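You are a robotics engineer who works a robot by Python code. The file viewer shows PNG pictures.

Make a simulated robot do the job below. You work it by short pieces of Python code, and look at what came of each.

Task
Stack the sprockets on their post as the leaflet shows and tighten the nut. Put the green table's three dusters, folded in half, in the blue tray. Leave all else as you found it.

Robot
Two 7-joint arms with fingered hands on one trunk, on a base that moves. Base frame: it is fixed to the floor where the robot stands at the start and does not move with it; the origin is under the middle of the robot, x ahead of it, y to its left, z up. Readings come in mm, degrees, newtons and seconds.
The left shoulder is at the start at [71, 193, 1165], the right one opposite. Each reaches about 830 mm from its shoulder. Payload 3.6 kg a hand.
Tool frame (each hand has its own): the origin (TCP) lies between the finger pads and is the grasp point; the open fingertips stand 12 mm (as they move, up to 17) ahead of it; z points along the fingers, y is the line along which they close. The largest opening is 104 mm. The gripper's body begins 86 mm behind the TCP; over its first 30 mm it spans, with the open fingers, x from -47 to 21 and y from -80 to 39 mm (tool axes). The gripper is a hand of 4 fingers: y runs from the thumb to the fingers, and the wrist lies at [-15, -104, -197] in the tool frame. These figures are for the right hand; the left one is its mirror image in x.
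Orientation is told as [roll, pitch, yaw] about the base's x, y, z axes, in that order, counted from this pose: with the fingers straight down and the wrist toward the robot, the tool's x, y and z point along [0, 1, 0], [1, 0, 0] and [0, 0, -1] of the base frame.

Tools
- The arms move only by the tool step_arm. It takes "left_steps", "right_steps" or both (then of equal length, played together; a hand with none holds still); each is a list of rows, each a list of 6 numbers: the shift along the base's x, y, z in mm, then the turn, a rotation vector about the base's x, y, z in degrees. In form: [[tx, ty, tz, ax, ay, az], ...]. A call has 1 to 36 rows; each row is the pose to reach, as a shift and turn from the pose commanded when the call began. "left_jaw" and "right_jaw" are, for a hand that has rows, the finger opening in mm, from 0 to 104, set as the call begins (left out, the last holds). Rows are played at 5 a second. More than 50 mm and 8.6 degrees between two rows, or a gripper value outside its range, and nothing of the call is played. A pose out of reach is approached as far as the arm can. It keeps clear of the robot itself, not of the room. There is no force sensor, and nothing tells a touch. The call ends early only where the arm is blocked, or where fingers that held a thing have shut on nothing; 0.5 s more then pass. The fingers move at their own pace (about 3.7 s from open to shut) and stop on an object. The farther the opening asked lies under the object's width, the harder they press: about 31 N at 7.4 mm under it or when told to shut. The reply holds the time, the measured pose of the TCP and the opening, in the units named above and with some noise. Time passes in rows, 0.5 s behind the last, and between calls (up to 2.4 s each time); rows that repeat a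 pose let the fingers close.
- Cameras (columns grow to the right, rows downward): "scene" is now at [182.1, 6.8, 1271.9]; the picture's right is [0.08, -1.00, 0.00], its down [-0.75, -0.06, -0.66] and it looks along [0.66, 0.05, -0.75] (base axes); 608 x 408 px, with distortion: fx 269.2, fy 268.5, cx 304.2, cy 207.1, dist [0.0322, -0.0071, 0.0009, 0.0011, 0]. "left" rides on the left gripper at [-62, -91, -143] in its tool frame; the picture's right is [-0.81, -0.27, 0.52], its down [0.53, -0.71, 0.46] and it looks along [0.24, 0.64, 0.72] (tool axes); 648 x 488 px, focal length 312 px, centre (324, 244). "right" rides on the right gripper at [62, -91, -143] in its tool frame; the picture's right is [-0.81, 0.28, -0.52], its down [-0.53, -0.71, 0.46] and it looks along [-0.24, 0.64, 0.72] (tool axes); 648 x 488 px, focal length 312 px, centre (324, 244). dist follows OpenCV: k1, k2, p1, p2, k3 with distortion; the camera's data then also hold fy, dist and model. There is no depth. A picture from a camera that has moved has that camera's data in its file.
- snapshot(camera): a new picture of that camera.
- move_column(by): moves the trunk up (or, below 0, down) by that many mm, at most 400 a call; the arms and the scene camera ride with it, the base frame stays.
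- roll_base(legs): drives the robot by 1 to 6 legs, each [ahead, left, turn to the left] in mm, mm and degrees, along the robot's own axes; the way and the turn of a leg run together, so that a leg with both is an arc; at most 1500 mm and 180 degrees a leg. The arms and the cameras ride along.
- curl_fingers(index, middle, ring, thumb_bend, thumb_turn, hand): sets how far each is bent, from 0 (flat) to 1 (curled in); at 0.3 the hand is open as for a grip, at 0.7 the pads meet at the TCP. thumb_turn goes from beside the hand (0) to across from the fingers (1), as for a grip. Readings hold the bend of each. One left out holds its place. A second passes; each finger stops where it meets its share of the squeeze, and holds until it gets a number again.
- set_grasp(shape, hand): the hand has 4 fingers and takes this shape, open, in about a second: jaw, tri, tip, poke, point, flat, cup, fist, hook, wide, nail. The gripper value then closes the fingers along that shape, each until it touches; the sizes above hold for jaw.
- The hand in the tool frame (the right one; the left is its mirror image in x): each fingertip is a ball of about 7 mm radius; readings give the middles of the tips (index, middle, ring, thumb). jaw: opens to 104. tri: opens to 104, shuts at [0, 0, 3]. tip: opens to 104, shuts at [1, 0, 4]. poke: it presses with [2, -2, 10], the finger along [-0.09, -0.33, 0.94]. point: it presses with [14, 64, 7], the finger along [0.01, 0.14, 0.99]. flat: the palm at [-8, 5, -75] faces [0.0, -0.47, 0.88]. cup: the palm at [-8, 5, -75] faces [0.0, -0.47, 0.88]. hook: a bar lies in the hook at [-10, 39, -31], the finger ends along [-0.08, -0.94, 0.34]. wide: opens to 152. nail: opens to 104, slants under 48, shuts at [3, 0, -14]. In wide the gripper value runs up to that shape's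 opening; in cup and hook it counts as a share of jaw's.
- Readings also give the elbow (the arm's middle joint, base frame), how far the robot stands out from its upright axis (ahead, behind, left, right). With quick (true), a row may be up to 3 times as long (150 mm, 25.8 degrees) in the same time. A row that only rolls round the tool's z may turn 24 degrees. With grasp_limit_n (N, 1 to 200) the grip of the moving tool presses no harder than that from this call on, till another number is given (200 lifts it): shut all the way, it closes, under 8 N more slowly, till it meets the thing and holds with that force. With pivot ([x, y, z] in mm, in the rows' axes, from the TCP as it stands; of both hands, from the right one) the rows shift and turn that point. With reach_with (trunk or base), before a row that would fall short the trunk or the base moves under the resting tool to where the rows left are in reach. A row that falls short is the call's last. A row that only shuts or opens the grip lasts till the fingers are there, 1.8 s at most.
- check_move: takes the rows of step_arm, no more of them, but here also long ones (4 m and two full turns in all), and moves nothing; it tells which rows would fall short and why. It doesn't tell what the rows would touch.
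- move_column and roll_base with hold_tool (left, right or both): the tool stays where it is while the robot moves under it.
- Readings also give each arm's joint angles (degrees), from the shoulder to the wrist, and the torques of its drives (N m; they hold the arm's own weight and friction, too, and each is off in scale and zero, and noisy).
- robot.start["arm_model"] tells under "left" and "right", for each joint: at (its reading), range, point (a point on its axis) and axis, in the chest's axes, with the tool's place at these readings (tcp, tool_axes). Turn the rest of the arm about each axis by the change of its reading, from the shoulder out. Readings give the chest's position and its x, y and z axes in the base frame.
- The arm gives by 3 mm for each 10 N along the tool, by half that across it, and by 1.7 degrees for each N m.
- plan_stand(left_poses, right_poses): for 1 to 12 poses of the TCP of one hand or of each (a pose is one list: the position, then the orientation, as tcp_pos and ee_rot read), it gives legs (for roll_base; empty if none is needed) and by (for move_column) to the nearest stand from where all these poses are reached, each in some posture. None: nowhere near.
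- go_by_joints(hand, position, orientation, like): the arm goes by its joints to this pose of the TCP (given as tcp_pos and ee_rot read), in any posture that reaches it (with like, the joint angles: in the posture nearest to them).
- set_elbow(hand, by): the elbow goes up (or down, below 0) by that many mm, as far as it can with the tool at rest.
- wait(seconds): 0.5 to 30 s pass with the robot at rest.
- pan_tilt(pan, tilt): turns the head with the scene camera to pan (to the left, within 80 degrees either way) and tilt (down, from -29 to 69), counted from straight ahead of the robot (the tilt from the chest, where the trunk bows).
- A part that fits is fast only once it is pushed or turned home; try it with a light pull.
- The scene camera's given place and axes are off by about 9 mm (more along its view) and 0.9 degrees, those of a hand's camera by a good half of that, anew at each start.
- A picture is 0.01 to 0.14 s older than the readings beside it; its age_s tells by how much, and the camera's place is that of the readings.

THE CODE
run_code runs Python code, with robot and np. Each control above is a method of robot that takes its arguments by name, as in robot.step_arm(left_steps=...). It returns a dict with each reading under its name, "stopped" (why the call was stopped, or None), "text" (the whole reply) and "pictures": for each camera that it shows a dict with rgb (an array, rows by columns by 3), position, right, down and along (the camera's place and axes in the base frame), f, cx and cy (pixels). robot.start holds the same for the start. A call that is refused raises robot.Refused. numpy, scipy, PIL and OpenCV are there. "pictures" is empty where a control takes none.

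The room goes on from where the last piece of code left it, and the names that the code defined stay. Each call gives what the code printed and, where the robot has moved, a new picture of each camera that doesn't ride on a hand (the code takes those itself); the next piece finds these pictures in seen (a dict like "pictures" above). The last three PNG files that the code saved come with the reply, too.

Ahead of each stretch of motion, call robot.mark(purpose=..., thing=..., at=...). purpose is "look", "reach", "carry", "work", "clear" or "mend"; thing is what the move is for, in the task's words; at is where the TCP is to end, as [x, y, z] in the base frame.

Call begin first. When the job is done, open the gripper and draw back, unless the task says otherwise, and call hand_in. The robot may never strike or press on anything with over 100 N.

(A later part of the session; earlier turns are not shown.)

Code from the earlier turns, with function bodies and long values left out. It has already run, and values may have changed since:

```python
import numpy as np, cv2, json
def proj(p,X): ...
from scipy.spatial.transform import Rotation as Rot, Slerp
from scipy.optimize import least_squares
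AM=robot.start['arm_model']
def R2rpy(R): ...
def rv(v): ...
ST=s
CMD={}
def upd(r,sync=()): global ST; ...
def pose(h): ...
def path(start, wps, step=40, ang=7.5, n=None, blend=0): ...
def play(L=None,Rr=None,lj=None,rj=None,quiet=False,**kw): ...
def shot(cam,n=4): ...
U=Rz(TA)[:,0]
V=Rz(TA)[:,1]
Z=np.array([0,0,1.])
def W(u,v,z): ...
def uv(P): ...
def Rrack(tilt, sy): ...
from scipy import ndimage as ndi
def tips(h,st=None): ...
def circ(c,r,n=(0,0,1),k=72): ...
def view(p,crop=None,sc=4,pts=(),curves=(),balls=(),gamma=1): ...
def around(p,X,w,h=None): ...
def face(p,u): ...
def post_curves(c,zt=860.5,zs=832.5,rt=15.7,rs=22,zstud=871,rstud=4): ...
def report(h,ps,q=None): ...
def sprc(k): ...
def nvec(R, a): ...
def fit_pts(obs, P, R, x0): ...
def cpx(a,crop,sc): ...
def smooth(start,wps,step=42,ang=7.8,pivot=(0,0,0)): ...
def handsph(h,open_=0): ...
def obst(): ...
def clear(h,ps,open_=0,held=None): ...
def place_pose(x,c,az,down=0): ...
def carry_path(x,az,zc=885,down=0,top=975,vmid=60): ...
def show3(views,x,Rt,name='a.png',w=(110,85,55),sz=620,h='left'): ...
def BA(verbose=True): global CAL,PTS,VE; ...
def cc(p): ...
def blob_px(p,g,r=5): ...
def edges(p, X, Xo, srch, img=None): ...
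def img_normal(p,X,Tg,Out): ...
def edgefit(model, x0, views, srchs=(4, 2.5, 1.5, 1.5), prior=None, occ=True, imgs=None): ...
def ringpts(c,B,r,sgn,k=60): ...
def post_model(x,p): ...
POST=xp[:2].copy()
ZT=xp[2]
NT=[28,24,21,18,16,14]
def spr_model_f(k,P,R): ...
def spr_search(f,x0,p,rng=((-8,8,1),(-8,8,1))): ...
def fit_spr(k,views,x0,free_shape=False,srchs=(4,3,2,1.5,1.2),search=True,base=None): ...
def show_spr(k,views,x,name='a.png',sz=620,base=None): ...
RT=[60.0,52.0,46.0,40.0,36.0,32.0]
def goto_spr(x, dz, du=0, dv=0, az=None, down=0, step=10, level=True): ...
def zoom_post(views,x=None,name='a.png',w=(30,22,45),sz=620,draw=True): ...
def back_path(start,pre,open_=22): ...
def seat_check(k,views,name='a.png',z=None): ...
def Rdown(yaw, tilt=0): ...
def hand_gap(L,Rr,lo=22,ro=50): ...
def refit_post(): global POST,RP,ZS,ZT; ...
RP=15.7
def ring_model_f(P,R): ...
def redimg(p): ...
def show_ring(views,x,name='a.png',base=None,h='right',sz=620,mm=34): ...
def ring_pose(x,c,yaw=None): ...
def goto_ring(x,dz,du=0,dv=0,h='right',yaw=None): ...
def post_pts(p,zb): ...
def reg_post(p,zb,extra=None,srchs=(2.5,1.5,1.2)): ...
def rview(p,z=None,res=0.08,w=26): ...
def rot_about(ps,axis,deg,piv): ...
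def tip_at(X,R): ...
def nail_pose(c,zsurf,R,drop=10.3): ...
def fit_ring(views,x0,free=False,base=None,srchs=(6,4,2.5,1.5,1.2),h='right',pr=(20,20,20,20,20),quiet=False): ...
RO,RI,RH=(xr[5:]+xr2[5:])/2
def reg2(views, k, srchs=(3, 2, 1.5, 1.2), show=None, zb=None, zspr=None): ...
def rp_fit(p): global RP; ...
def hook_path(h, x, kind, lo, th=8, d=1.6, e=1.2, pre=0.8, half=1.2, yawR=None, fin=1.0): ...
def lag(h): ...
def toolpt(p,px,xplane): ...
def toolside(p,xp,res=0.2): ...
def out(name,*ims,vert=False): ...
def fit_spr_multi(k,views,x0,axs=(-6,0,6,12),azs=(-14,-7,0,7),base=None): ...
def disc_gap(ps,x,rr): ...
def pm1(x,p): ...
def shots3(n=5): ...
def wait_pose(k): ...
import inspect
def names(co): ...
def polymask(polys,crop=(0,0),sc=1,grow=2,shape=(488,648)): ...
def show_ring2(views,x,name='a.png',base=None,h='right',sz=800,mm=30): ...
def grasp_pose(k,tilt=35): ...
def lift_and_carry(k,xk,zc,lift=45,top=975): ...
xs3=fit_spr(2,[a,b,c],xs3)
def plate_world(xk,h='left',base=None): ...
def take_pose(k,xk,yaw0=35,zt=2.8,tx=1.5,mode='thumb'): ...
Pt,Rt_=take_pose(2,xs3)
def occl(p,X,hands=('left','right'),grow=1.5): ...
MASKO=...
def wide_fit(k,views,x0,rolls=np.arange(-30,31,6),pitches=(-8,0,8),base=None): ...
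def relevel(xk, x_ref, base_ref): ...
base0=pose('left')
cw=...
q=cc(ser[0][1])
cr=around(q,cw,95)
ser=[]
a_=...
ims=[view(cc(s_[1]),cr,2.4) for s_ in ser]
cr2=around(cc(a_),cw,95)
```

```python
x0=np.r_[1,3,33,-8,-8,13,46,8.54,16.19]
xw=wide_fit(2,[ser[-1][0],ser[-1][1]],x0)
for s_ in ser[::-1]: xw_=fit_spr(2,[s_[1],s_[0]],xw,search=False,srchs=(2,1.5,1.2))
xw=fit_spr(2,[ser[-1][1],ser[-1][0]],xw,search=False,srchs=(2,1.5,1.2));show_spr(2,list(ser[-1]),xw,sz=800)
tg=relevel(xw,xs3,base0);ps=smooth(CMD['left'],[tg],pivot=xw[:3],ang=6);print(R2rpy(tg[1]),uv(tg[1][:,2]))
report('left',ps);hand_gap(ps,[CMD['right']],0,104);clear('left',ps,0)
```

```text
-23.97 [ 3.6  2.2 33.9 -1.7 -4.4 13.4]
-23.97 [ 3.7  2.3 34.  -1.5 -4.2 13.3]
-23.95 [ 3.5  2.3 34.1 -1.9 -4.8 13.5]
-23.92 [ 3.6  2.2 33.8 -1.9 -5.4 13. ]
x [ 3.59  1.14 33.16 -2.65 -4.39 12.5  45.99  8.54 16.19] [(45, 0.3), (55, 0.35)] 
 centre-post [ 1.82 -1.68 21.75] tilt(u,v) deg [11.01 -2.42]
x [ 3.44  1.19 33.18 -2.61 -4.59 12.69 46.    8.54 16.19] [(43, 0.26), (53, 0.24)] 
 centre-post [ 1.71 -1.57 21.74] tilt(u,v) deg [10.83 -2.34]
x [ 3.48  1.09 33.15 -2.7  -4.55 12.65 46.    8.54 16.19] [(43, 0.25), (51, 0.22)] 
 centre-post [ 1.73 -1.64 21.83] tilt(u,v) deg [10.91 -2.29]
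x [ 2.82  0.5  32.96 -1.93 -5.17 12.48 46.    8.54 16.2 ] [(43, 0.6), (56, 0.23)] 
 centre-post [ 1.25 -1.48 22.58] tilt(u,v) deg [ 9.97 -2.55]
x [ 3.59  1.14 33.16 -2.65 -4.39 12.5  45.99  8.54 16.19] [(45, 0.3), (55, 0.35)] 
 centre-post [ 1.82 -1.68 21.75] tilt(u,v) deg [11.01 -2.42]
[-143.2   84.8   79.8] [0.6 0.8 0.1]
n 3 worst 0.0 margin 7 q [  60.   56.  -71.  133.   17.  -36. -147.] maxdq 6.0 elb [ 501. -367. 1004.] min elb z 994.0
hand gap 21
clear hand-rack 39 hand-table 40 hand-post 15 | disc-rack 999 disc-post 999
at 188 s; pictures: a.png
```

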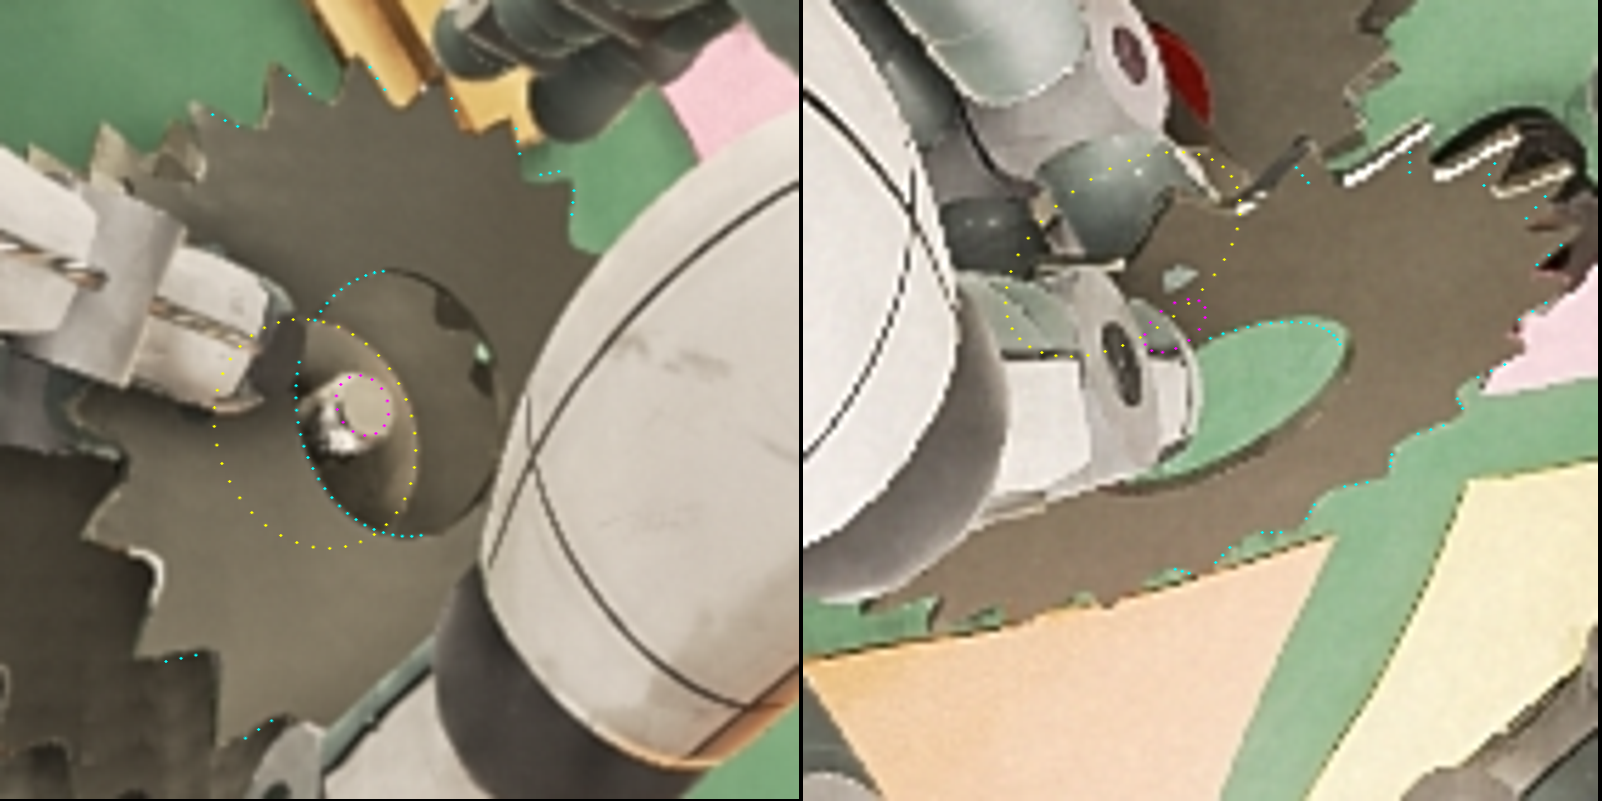

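```python
robot.mark(purpose='mend',thing='sprocket 3',at=tg[0].round(1).tolist())
play(L=ps,quiet=True);print(np.array(ST['left_fingertips'])[[0,1,3]].tolist())
a2=shot('right',2);c2=shot('left',2);a2['mask']=MASKO
xw3=fit_spr(2,[c2,a2],np.r_[xw[:8],16.19],search=False,srchs=(3,2,1.5,1.2))
Pt2,Rt2=take_pose(2,xw3);dP=uv(Pt2-Pt);dR=np.degrees(Rot.from_matrix(Rt2@Rt_.T).as_rotvec());print(dP,dR)
if np.linalg.norm(dP)<3 and np.linalg.norm(dR)<4:
    Pm,Rm=pose('right');Pc,Rc_=CMD['right'];tg=(Pt2+(Pc-Pm),Rc_@Rm.T@Rt2)
    robot.mark(purpose='reach',thing='sprocket 3',at=tg[0].round(1).tolist())
    play(Rr=[tg,tg,tg],rj=60,grasp_limit_n=14)
    print(np.array(ST['right_fingertips']));lag('right');lag('left')
    a2=shot('right',2);c2=shot('left',2);a2['mask']=MASKO
    xw3=fit_spr(2,[c2,a2],xw3,search=False,srchs=(3,2,1.5,1.2))
    cw,nw,dw=plate_world(xw3);T_=tips('right');print('tip heights',((T_-cw)@nw).round(1),'radial',np.linalg.norm(np.cross(T_-cw,nw),axis=1).round(1))
show_spr(2,[a2,c2],xw3,sz=800)
```

```text
[[-7.5, 5.2, 3.0], [8.6, 3.4, 2.6], [-0.5, -8.3, 2.4]]
x [ 3.25  1.44 32.86 -3.09 -5.64 13.78 45.98  8.55 16.19] [(40, 0.36), (63, 0.24)] 
 centre-post [ 2.23 -1.47 24.1 ] tilt(u,v) deg [-2.76  0.77]
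tooth az 1.4 yaw 32.8
[-0.3  0.6 -0.2] [-1.5 -0.7 -1.2]
t 190.6 stopped None base [899.9, -566.1, 96.8] chest [895.0, -510.1, 1174.4]
right [860.0, -122.3, 888.2] [-2.0, 0.6, 114.9] w 81.5 q [111.9, 32.7, -99.6, 127.0, -139.0, 78.4, -97.1] elb [1195.0, -179.0, 1128.0]
[[  8.2  50.2   3.9]
 [ -8.9  48.3   4.1]
 [-25.3  -6.6 -57.5]
 [ -0.2 -47.9   3.9]]
lag uvz [-0.2 -1.   0.1]
lag uvz [0.2 0.5 0.5]
x [ 2.88  0.9  33.73 -0.9  -6.5  11.51 45.98  8.55 16.19] [(46, 0.3), (48, 0.38)] 
 centre-post [ 2.53 -0.21 25.06] tilt(u,v) deg [-4.77 -0.48]
tip heights [-0.2 -1.1 58.2 -3.3] radial [50.  47.7 27.9 49. ]
at 191 s; pictures: scene, a.png
```

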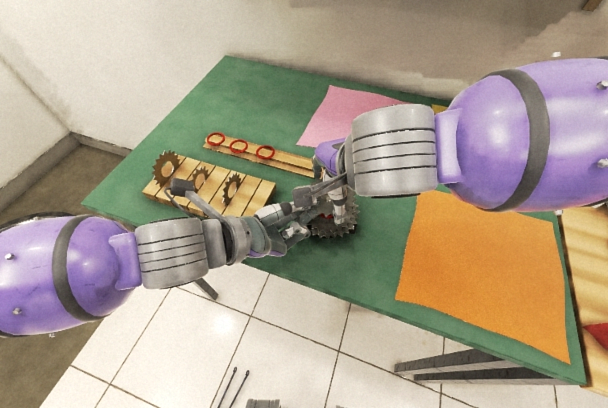

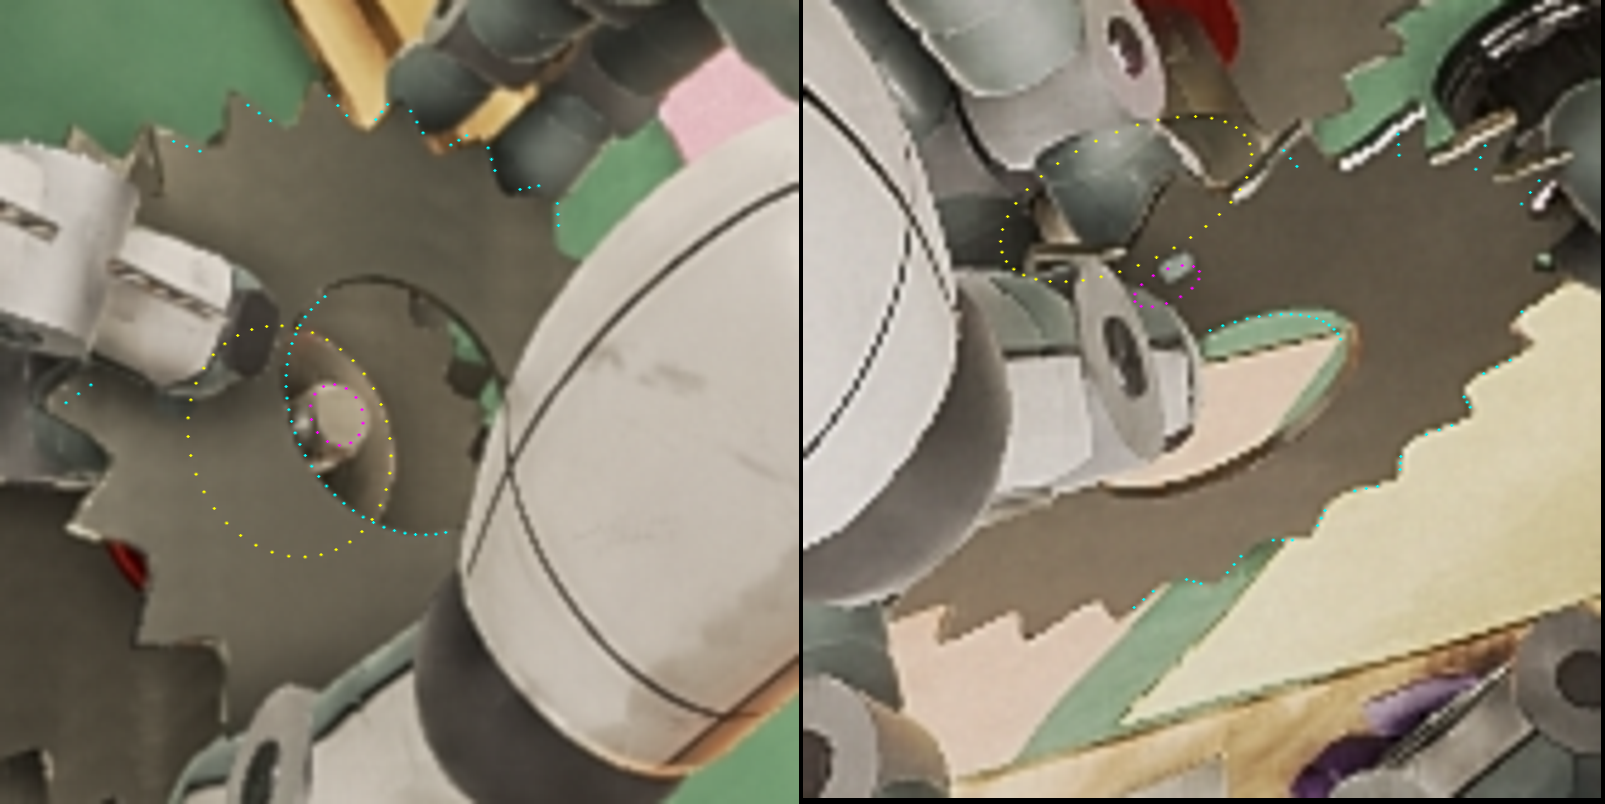

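```python
def azv(az): return V*np.cos(np.radians(az))+U*np.sin(np.radians(az))
Pc,Rc_=CMD['left']
for az,d in ((218,45),(250,55),(265,60),(280,70)):
    ps=path(CMD['left'],[(Pc+azv(az)*d,Rc_,18)]);print(az);report('left',ps);hand_gap(ps,[CMD['right']],20,82);clear('left',ps,20)
print(AM['left']['range'])
```

```text
218
n 3 worst 0.0 margin 6 q [  55.   66.  -70.  138.   13.  -31. -144.] maxdq 3.0 elb [ 483. -407. 1033.] min elb z 1013.0
hand gap 26
clear hand-rack 36 hand-table 36 hand-post 22 | disc-rack 999 disc-post 999
250
n 4 worst 0.0 margin 10 q [  60.   68.  -71.  134.   20.  -25. -148.] maxdq 3.0 elb [ 476. -405. 1048.] min elb z 1015.0
hand gap 28
clear hand-rack 22 hand-table 36 hand-post 18 | disc-rack 999 disc-post 999
265
n 4 worst 0.0 margin 11 q [  63.   68.  -73.  131.   24.  -24. -151.] maxdq 3.0 elb [ 475. -397. 1052.] min elb z 1016.0
hand gap 30
clear hand-rack 20 hand-table 36 hand-post 16 | disc-rack 999 disc-post 999
280
n 4 worst 0.0 margin 12 q [  68.   67.  -75.  128.   30.  -22. -154.] maxdq 4.0 elb [ 474. -387. 1055.] min elb z 1018.0
hand gap 33
clear hand-rack 19 hand-table 36 hand-post 15 | disc-rack 999 disc-post 999
[[-66.0, 170.0], [-23.0, 147.0], [-147.0, 147.0], [2.0, 144.0], [-164.0, 164.0], [-115.0, 115.0], [-172.0, 172.0]]
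at 191 s; pictures: none, as the robot has not moved
```

```python
MB=np.array([[-1,0,0],[0,0,1],[0,1,0.]]).T
def rbase(h='right'):
    P,R=pose(h);return P,R@MB
def to_base(c,n,d,base,k):
    P,R=base;cl=R.T@(c-P);y=-R.T@n;ax=np.cross([0,1,0],y);s_=np.linalg.norm(ax);ax=ax/s_*np.degrees(np.arcsin(s_))
    dl=(R@rv(ax)).T@d;return np.r_[cl,ax[0],ax[2],np.degrees(np.arctan2(dl[0],dl[2]))%(360/NT[k]),RT[k],8.54,16.19]
def as_ring(x):
    n=-MB@rv([x[3],0,x[4]])[:,1];return np.r_[MB@x[:3],np.degrees(np.arcsin(n[1])),-np.degrees(np.arcsin(n[0])),RO,RI,RH]
xr3=to_base(*plate_world(xw3),rbase(),2);print(xr3.round(2))
Pc,Rc_=CMD['left'];ps=path(CMD['left'],[(Pc+azv(250)*10,Rc_,10),(Pc+azv(255)*56,Rc_,23)])
robot.mark(purpose='clear',thing='sprocket 3',at=ps[-1][0].round(1).tolist())
play(L=[CMD['left']],lj=18,quiet=True)
play(L=ps)
print(np.array(ST['right_fingertips']))
a=shot('right',3);c=shot('left',3);a['mask']=MASKO
xr3=fit_spr(2,[c,a],xr3,search=False,srchs=(3,2,1.5,1.2),base=rbase());show_spr(2,[a,c],xr3,sz=800,base=rbase())
```

```text
[ 1.4  2.   1.2 -1.6 -2.3 15.1 46.   8.5 16.2]
t 193.2 stopped None base [899.9, -566.1, 96.8] chest [894.9, -510.1, 1174.4]
left [778.1, -149.0, 884.6] [-144.7, 84.7, 78.2] w 17.9 q [61.0, 68.1, -72.0, 133.3, 20.6, -24.6, -148.3] elb [415.0, -465.0, 1050.0]
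[[  9.1  48.9   4.4]
 [ -9.2  41.5   4.1]
 [-25.4  -4.6 -64.9]
 [  0.  -45.6   3.7]]
x [-0.19 -0.49 -1.16  1.04 -1.15 13.53 46.    8.54 16.19] [(21, 0.3), (8, 0.11)] 
 centre-post [ 2.41 -2.46 27.48] tilt(u,v) deg [-2.4  -2.08]
at 193 s; pictures: scene, a.png
```

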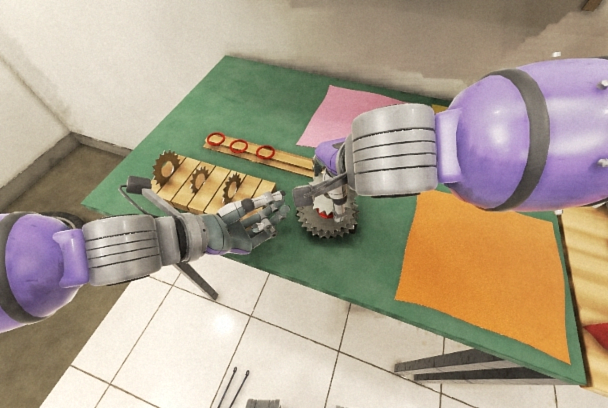

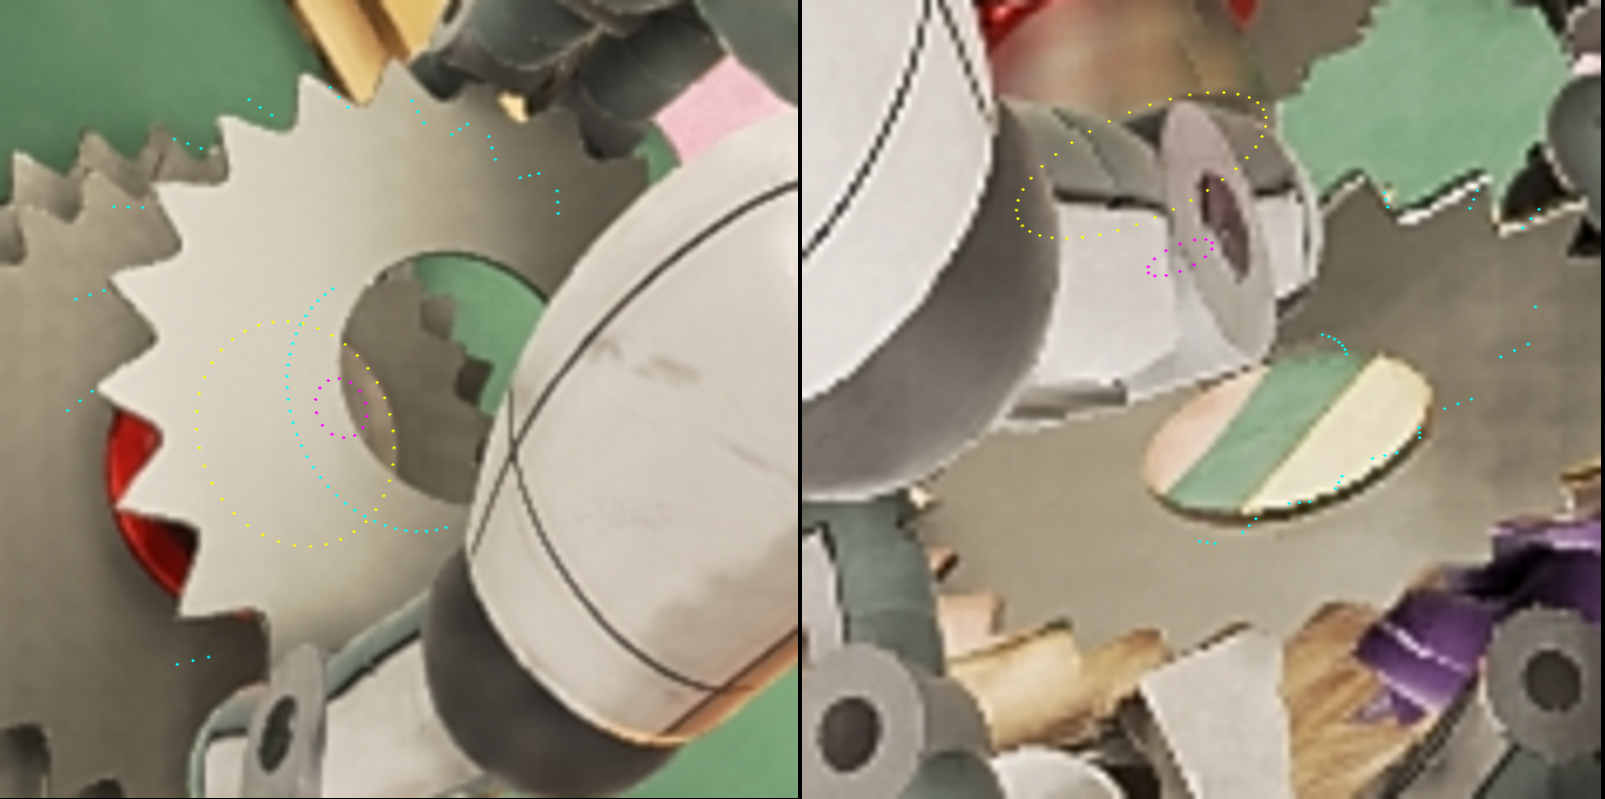

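```python
from scipy.optimize import minimize
def wide_fit(k,views,x0,sig=(3,1.5,2,6,12),base=None,n=6000):
    P,R=base or pose('left');f=spr_model_f(k,P,R);f.N=NT[k];vs=[cc(p) for p in views]
    Gs=[np.minimum(np.sqrt(sum(ndi.gaussian_gradient_magnitude(np.asarray(p['rgb'],float)[...,c],1.3)**2 for c in range(3))),14) for p in views]
    Gs=[G*(1-p['mask'])+p['mask']*4. if p.get('mask') is not None else G for G,p in zip(Gs,views)]
    def sc(y):
        x=np.r_[y,x0[6:]];s=0
        for p,G in zip(vs,Gs):
            q=proj(p,f(x,p)[0]);s+=ndi.map_coordinates(G,[q[:,1],q[:,0]],order=1).mean()
        return -s
    rng=np.random.default_rng(0);C=[]
    for i in range(n):
        y=x0[:6]+rng.normal(size=6)*np.r_[sig,0];y[5]=rng.uniform(0,360/NT[k]);C.append((sc(y),y))
    C.sort(key=lambda t:t[0]);O=[minimize(sc,y,method='Nelder-Mead',options=dict(maxfev=500,initial_simplex=np.vstack([y,y+np.diag([1,1,1,2,2,2.])]))) for _,y in C[:20]];O.sort(key=lambda o:o.fun)
    for o in O[:3]: print(round(o.fun,2),o.x.round(1))
    return np.r_[O[0].x,x0[6:]]
a=shot('right',2);c=shot('left',2);b=shot('scene',2);a['mask']=MASKO
xw=wide_fit(2,[a,c],np.r_[2,-9,0,0,0,0,46,8.54,16.19],sig=(3,4,2,5,10),base=rbase(),n=12000)
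xr3=fit_spr(2,[c,a],xw,search=False,srchs=(2,1.5,1.2),base=rbase());show_spr(2,[a,c,b],xr3,sz=650,base=rbase())
out('b.png',view(cc(a),(150,150,550,488),2.4),view(cc(c),(200,130,600,468),2.4))
```

```text
-20.55 [  4.8  -5.6   4.1   5.7 -14.   18. ]
-20.55 [  4.8  -5.6   4.1   5.7 -14.    0.9]
-20.55 [  4.6  -5.8   4.1   6.3 -13.2  17.7]
x [  4.75  -4.92   3.6    6.34 -11.96  17.26  47.88   8.54  16.19] [(39, 0.25), (47, 0.08)] 
 centre-post [ 3.82  4.18 32.03] tilt(u,v) deg [ -8.48 -12.28]
at 193 s; pictures: a.png, b.png
```

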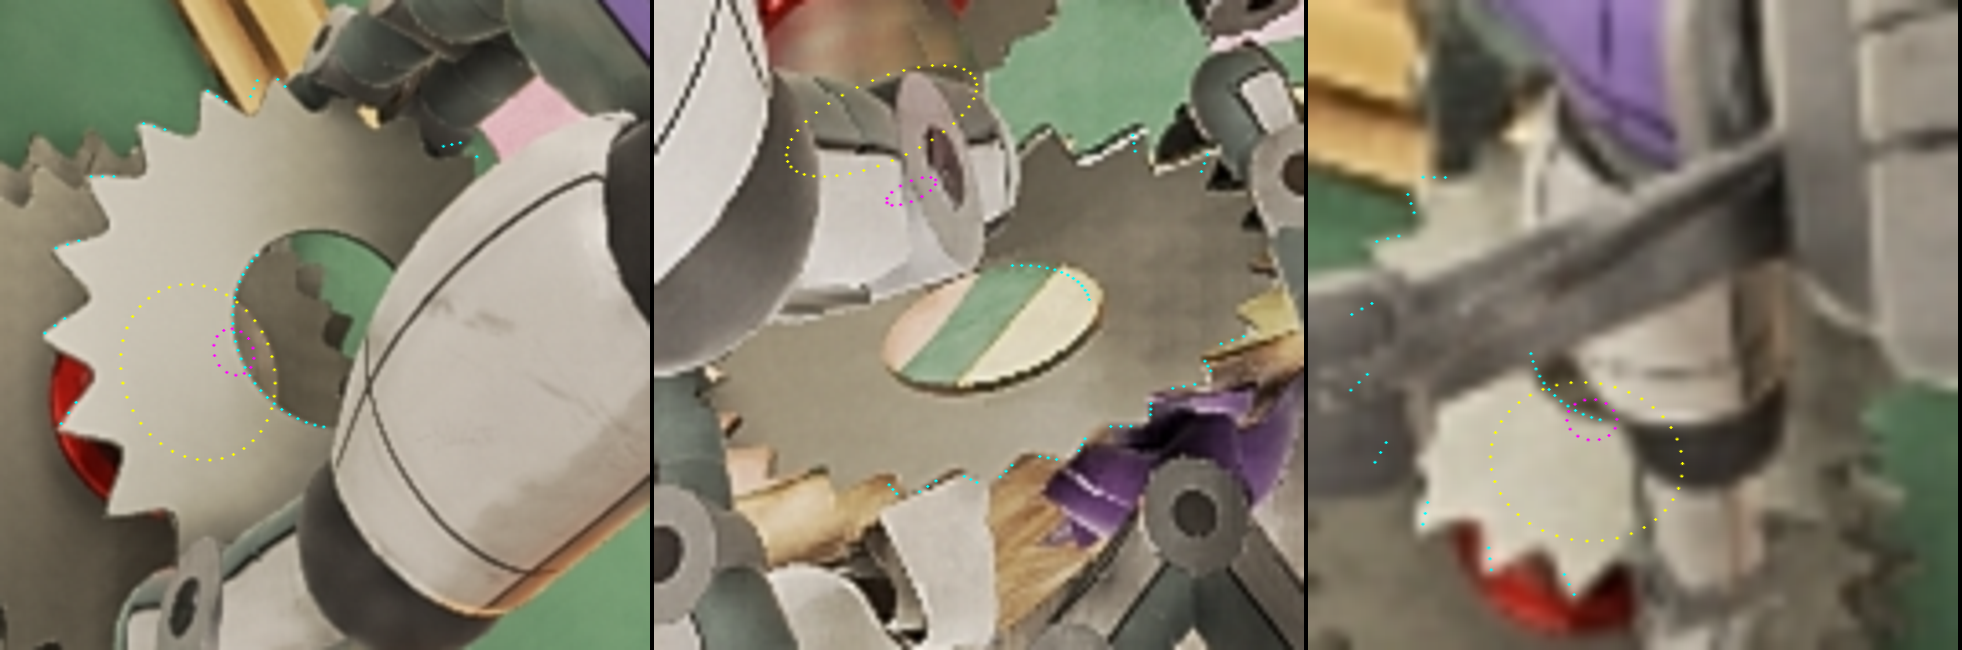

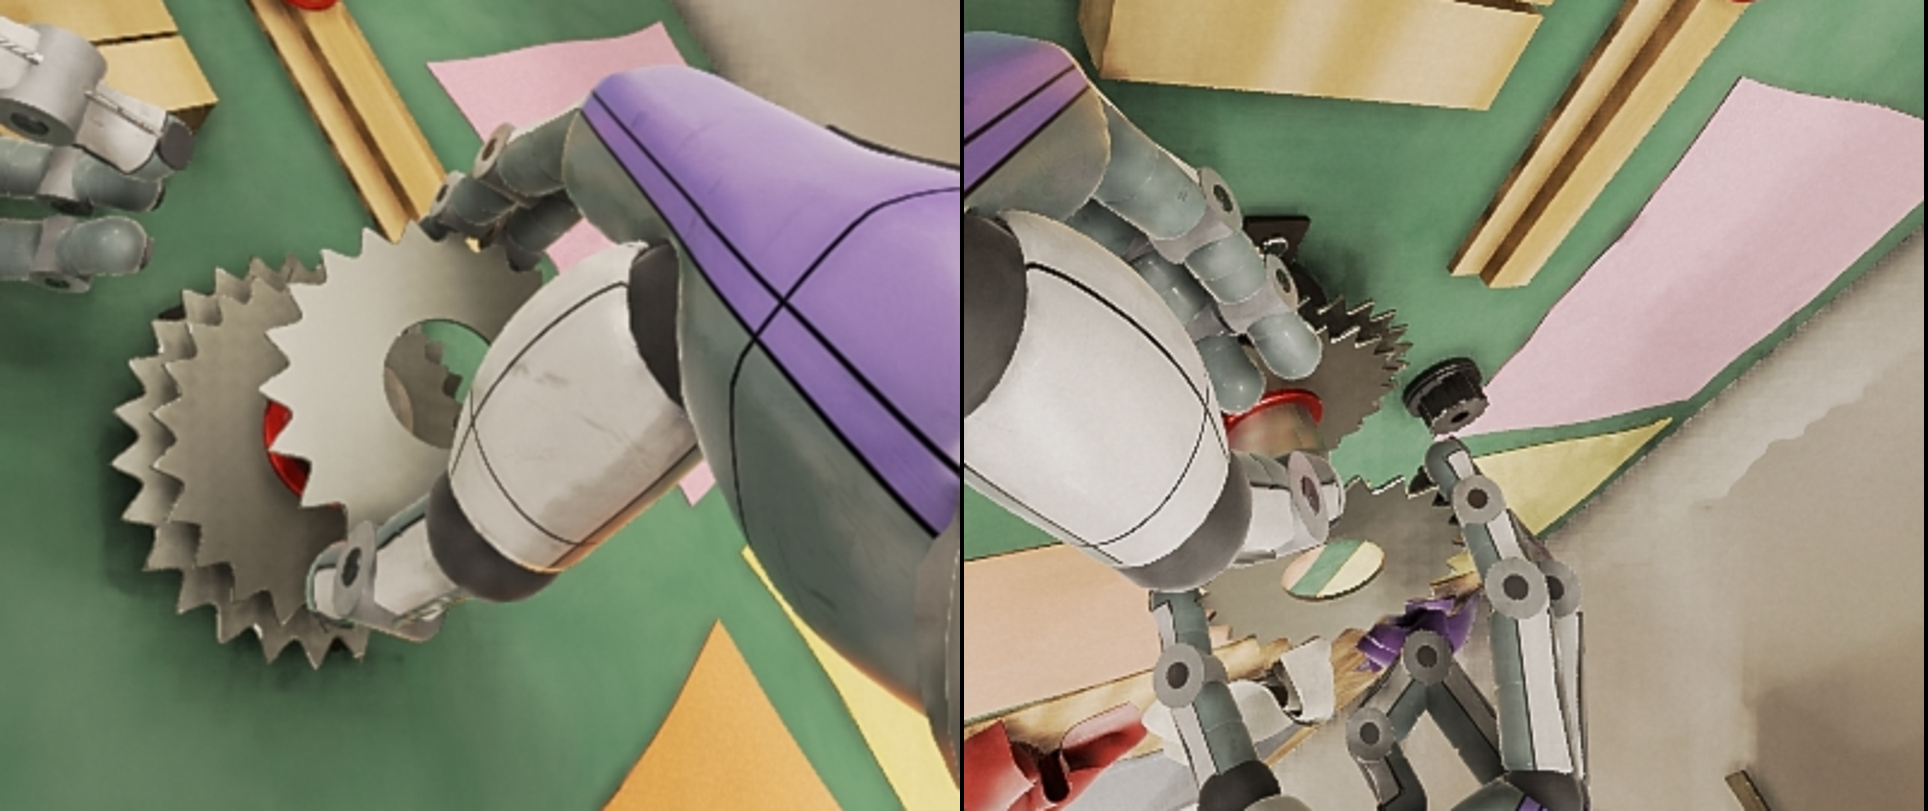

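```python
def fit6(k,views,x0,base,srchs=(3,2,1.5,1.2),grow=-4,quiet=False):
    P,R=base;f=spr_model_f(k,P,R);sh=np.r_[RT[k],8.54,16.19];vs=[cc(p) for p in views];y=np.array(x0,float)[:6];y0=y.copy()
    for sr in srchs:
        D=[]
        for p in vs:
            X,Tg,O,use=f(np.r_[y,sh],p);n=img_normal(p,X,Tg,O);e,ok,g=edges(p,X,n,sr);ok&=use&~occl(p,X,grow=grow)
            D.append((p,e,n,ok,np.minimum(1,g/20)))
        def res(y):
            r=np.concatenate([(((proj(p,f(np.r_[y,sh],p)[0])-e)*n).sum(1)*w)[ok]/.25 for p,e,n,ok,w in D]);s2=max(1,sr)**2
            return np.r_[np.sign(r)*np.sqrt(s2*np.log1p(r*r/s2)),(y-y0)/10]
        o=least_squares(res,y);y=o.x
    x=np.r_[y,sh];info=[]
    for pp,(p,e,n,ok,w) in zip(views,D):
        r=((proj(p,f(x,p)[0])-e)*n).sum(1);pp['sok']=ok;info.append((int(ok.sum()),round(float(np.median(np.abs(r[ok]))),2) if ok.any() else None))
    c=P+R@x[:3];n=nvec(R,x[3:5])
    if not quiet:
        with np.printoptions(precision=2): print('x',y,info,'sd',np.sqrt(np.diag(np.linalg.inv(o.jac.T@o.jac))),'\n centre-post',uv(c)-np.r_[POST,ZT],'tilt(u,v) deg',np.degrees(uv(n)[:2]))
    return x
def show6(k,views,x,base,name='a.png',sz=800):
    P,R=base;f=spr_model_f(k,P,R);c=P+R@x[:3];ims=[]
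    for p in views:
        q=cc(p);X,_,_,use=f(x,q);ww=max(np.abs(proj(q,X)-proj(q,c)).max()*1.08,30);ok=p.get('sok',use)
        ims.append(view(q,around(q,c,ww),sz/(2*ww),curves=[X[ok],circ(W(*POST,ZT),RP,k=40),circ(W(*POST,ZT+11.7),4,k=14),X[~ok]]))
    out(name,*ims)
MASKO2=polymask([[(305,580),(330,545),(365,520),(420,500),(445,470),(470,370),(520,305),(590,255),(640,240),(700,240),(960,500),(960,800),(330,640),(305,615)],[(415,220),(440,180),(490,140),(595,85),(680,65),(960,170),(960,500),(640,245),(580,220),(525,272),(505,262),(475,250),(430,240)]],(150,150),2.4,2)
a['mask']=MASKO2
xr3=fit6(2,[a,c],xw,rbase());show6(2,[a,c],xr3,rbase(),sz=900)
cw,nw,dw=plate_world(xr3,base=rbase());T_=tips('right');print('tip heights',((T_-cw)@nw).round(1),'radial',np.linalg.norm(np.cross(T_-cw,nw),axis=1).round(1))
```

```text
x [  4.53  -5.02   4.69   6.64 -13.29  18.13] [(40, 0.23), (63, 0.39)] sd [0.06 0.06 0.06 0.18 0.12 0.09] 
 centre-post [ 3.04  4.97 32.1 ] tilt(u,v) deg [ -9.4  -13.21]
tip heights [-11.  -14.1  54.2  -1.6] radial [45.9 35.5 34.3 51.2]
at 193 s; pictures: a.png
```

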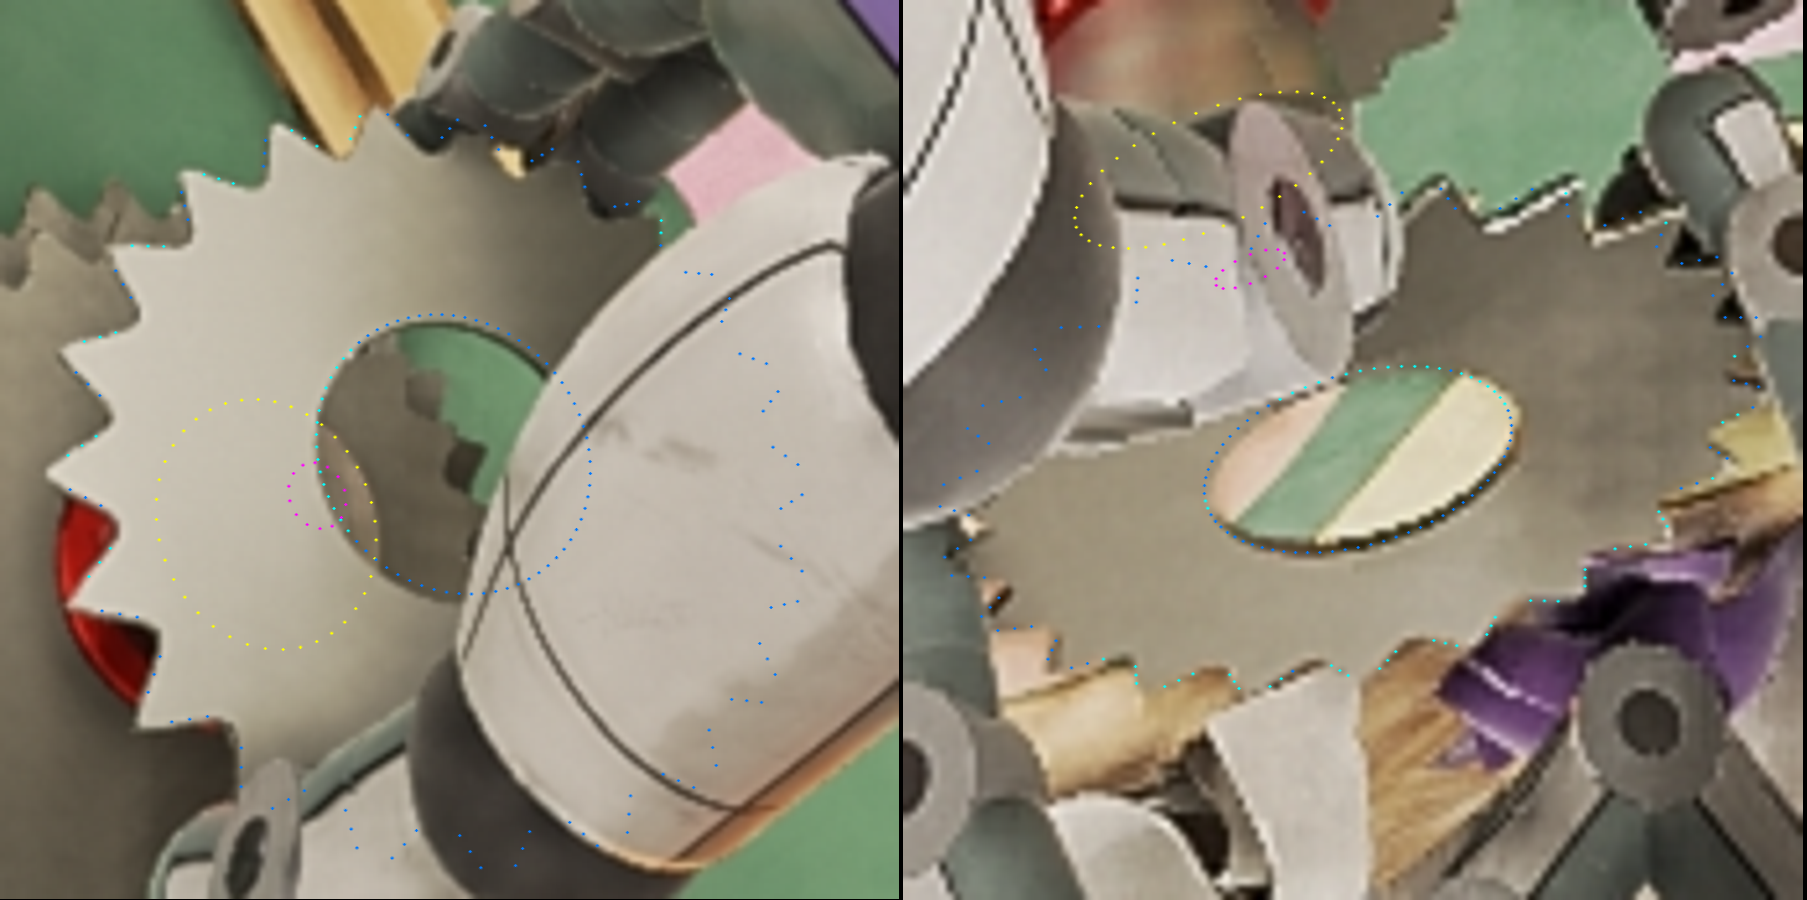

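```python
out('a.png',view(cc(c),None,2))
xa=fit6(2,[a],xr3,rbase());xc=fit6(2,[c],xr3,rbase())
pre=wait_pose(3);bp=back_path(CMD['left'],pre)
P_,R_=pose('left');q=cc(c);Rcam=R_.T@np.stack([q['right'],q['down'],q['along']],1);pcam=R_.T@(q['position']-P_)
def lcam(ps):
    P,R=ps;d=dict(q);d['position']=P+R@pcam;d['right'],d['down'],d['along']=(R@Rcam).T;return d
for i,p_ in enumerate(bp):
    d=lcam(p_);v_=W(*POST,ZT)-d['position'];print(i,uv(p_[0]).round(0),proj(d,W(*POST,ZT))[0].round(0),'dist %.0f elev %.0f'%(np.linalg.norm(v_),np.degrees(np.arcsin(-v_[2]/np.linalg.norm(v_)))),'az %.0f'%np.degrees(np.arctan2(*uv(v_)[:2])))
```

```text
x [  4.38  -5.75   3.04   5.79 -11.29  18.72] [(49, 0.08)] sd [0.25 0.72 0.42 0.41 0.35 0.14] 
 centre-post [ 3.78  3.49 32.85] tilt(u,v) deg [ -8.23 -11.47]
x [  2.39  -6.49   5.44   5.6  -11.97  19.01] [(77, 0.15)] sd [0.58 0.19 0.05 0.15 0.12 0.12] 
 centre-post [ 0.79  4.42 33.49] tilt(u,v) deg [ -8.89 -11.67]
0 [789. -23. 915.] [299. 295.] dist 265 elev 29 az 63
1 [785. -11. 933.] [281. 272.] dist 272 elev 31 az 66
2 [776.  -1. 944.] [269. 255.] dist 281 elev 32 az 68
3 [760.   7. 954.] [258. 241.] dist 294 elev 32 az 70
4 [740.  13. 962.] [249. 228.] dist 311 elev 32 az 72
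5 [718.  18. 968.] [243. 215.] dist 330 elev 31 az 73
6 [695.  21. 972.] [240. 203.] dist 349 elev 30 az 74
7 [673.  21. 975.] [240. 191.] dist 366 elev 28 az 74
8 [654.  18. 975.] [243. 182.] dist 381 elev 27 az 74
9 [631.   8. 972.] [247. 177.] dist 400 elev 25 az 73
10 [606.  -5. 967.] [250. 174.] dist 422 elev 24 az 71
11 [582. -21. 961.] [253. 171.] dist 443 elev 22 az 70
12 [560. -37. 953.] [255. 168.] dist 462 elev 20 az 69
13 [544. -50. 944.] [258. 162.] dist 476 elev 19 az 67
14 [536. -58. 935.] [264. 153.] dist 481 elev 18 az 66
15 [536. -61. 923.] [270. 143.] dist 478 elev 17 az 66
16 [536. -62. 907.] [275. 132.] dist 472 elev 15 az 66
at 193 s; pictures: a.png
```

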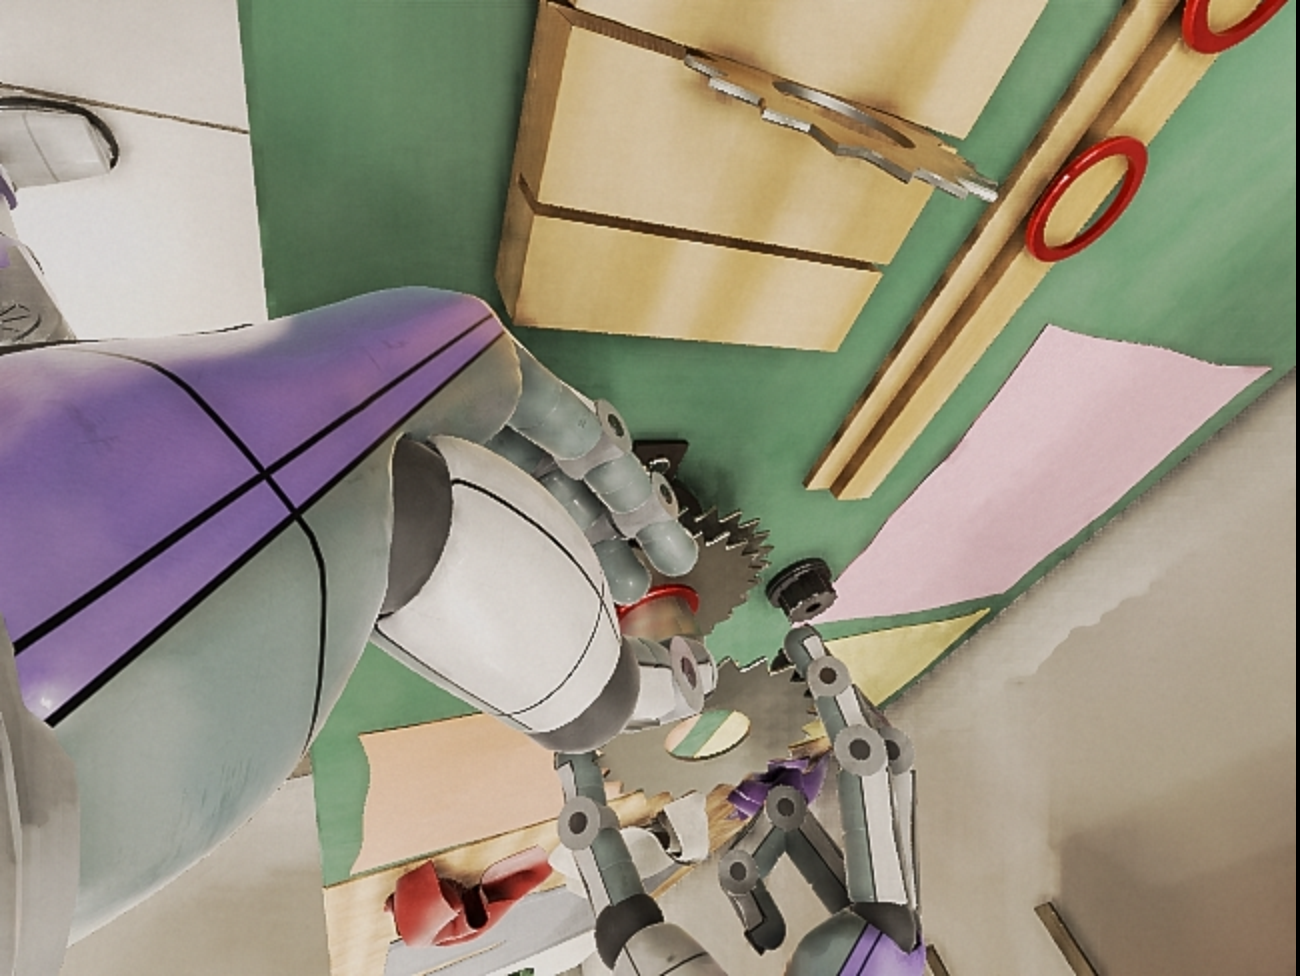

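```python
xm=np.r_[(xa[:6]+xc[:6])/2,xa[6:]];xm[0]=3.6;xm[1]=-6.0;print(xm.round(2))
OBSL=(W(644.2,-67,915.6),Rrack(35,1))
print(uv(wait_pose(2)[0]))
def back2(start,pre,top=940,vm=0):
    P,R=start;sl=Slerp([0,1],Rot.from_matrix([R,pre[1]]));a=uv(P);b=uv(pre[0])
    return smooth(start,[(W(a[0]-12,a[1]+14,a[2]+32),sl(0.15).as_matrix()),(W((a[0]+b[0])/2-8,vm,top),sl(0.55).as_matrix()),pre])
L_=back2(CMD['left'],OBSL,935,-15);clear('left',L_,20);report('left',L_)
yd=pose('right')[1][:,1]
H=hook_path('right',as_ring(xm),'ring',-yd,th=6,half=1.0)
hov=H['ps'](6,1.2,-5);mid=(hov[0]+Z*18,hov[1])
Rr_=smooth(CMD['right'],[mid,hov],pivot=as_ring(xm)[:3],step=14,ang=5);report('right',Rr_);hand_gap(L_,Rr_,20,82)
for P_,R_ in Rr_:
    T_=np.array(ST['right_fingertips'])@R_.T+P_;print(uv(P_+R_@as_ring(xm)[:3]-W(*POST,ZT)).round(1),(T_[:,2]-ZT).round(1))
```

```text
[  3.6  -6.    4.2   5.7 -11.6  18.9  46.    8.5  16.2]
[644.2 -66.5 917.7]
clear hand-rack 36 hand-table 53 hand-post 53 | disc-rack 999 disc-post 999
n 17 worst 0.0 margin 7 q [ 73.  84. -57. 122. 114. -42. -97.] maxdq 6.0 elb [ 456. -441. 1134.] min elb z 1055.0
n 5 worst 0.0 margin 16 q [ 105.   41.  -98.  127. -144.   62.  -96.] maxdq 5.0 elb [1253.  -30. 1100.] min elb z 1100.0
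hand gap 55
[ 1.8  2.1 32.3] [22.2 21.9 90.5 22.9]
[ 1.2  0.4 30.3] [21.4 19.7 86.6 20.9]
[ 0.9 -0.5 27.2] [19.4 16.5 81.4 17.9]
[ 0.9 -0.6 18.9] [11.7  8.2 72.2  9.6]
[ 0.9 -0.6  7.7] [ 0.4 -3.  60.9 -1.6]
at 193 s; pictures: none, as the robot has not moved
```

```python
def resamp(start,ps,n,ease=True):
    Ps=np.array([start[0]]+[p[0] for p in ps]);Rs=Rot.from_matrix(np.array([start[1]]+[p[1] for p in ps]));t=np.arange(len(Ps));sl=Slerp(t,Rs)
    s=np.arange(1,n+1)/n*t[-1];return [(np.array([np.interp(a,t,Ps[:,i]) for i in range(3)]),sl(min(a,t[-1])).as_matrix()) for a in s]
robot.mark(purpose='carry',thing='sprocket 3',at=hov[0].round(1).tolist())
play(L=L_,Rr=resamp(CMD['right'],Rr_,12))
print(np.array(ST['right_fingertips']));lag('right')
a=shot('right',4);c=shot('left',5);b=shot('scene',4);a['mask']=MASKO2
reg2([a,c],1,show=62,zb=ZT-16.5)
xh=fit6(2,[a,c],xm,rbase());show6(2,[a,c],xh,rbase(),sz=900)
xa=fit6(2,[a],xh,rbase());xc=fit6(2,[c],xh,rbase())
```

```text
t 197.1 stopped None base [899.9, -566.1, 96.8] chest [895.0, -510.1, 1174.4]
left [628.5, -156.2, 915.9] [35.1, 0.1, -8.0] w 17.9 q [71.0, 83.7, -55.6, 122.0, 113.4, -41.9, -96.8] elb [390.1, -501.0, 1133.0]
right [856.6, -127.0, 863.1] [11.5, -0.4, 115.4] w 76.8 q [104.2, 41.0, -98.1, 126.7, -144.2, 62.5, -96.1] elb [1237.0, -204.0, 1099.0]
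[[  8.8  45.6   4.6]
 [-10.1  42.9   4.3]
 [-25.2  -3.6 -65.3]
 [ -0.1 -44.4   4.4]]
lag uvz [-0.  -0.4 -0.6]
right shift [-0.33 -0.54] teeth 21 0.25 post 18 0.19
left shift [-0.12 -0.66] teeth 28 0.48 post 58 0.68
sprocket [-0.   -0.06  2.14]
x [ 5.85 -7.2   4.95  7.9  -9.11 18.61] [(18, 0.27), (76, 0.18)] sd [0.12 0.07 0.07 0.19 0.12 0.16] 
 centre-post [2.51 0.93 7.8 ] tilt(u,v) deg [ 6.46 -5.61]
x [10.54 -0.33  5.11 -0.19 -2.8  33.48] [(31, 0.13)] sd [0.51 1.54 0.91 0.81 1.66 0.53] 
 centre-post [5.09 2.89 0.14] tilt(u,v) deg [7.35 4.6 ]
x [ 0.25 -7.92  5.06  8.09 -8.92 18.  ] [(75, 0.19)] sd [2.16 0.31 0.14 0.2  0.17 0.21] 
 centre-post [-2.01 -1.93  9.63] tilt(u,v) deg [ 6.73 -5.66]
at 197 s; pictures: scene, b.png, a.png
```

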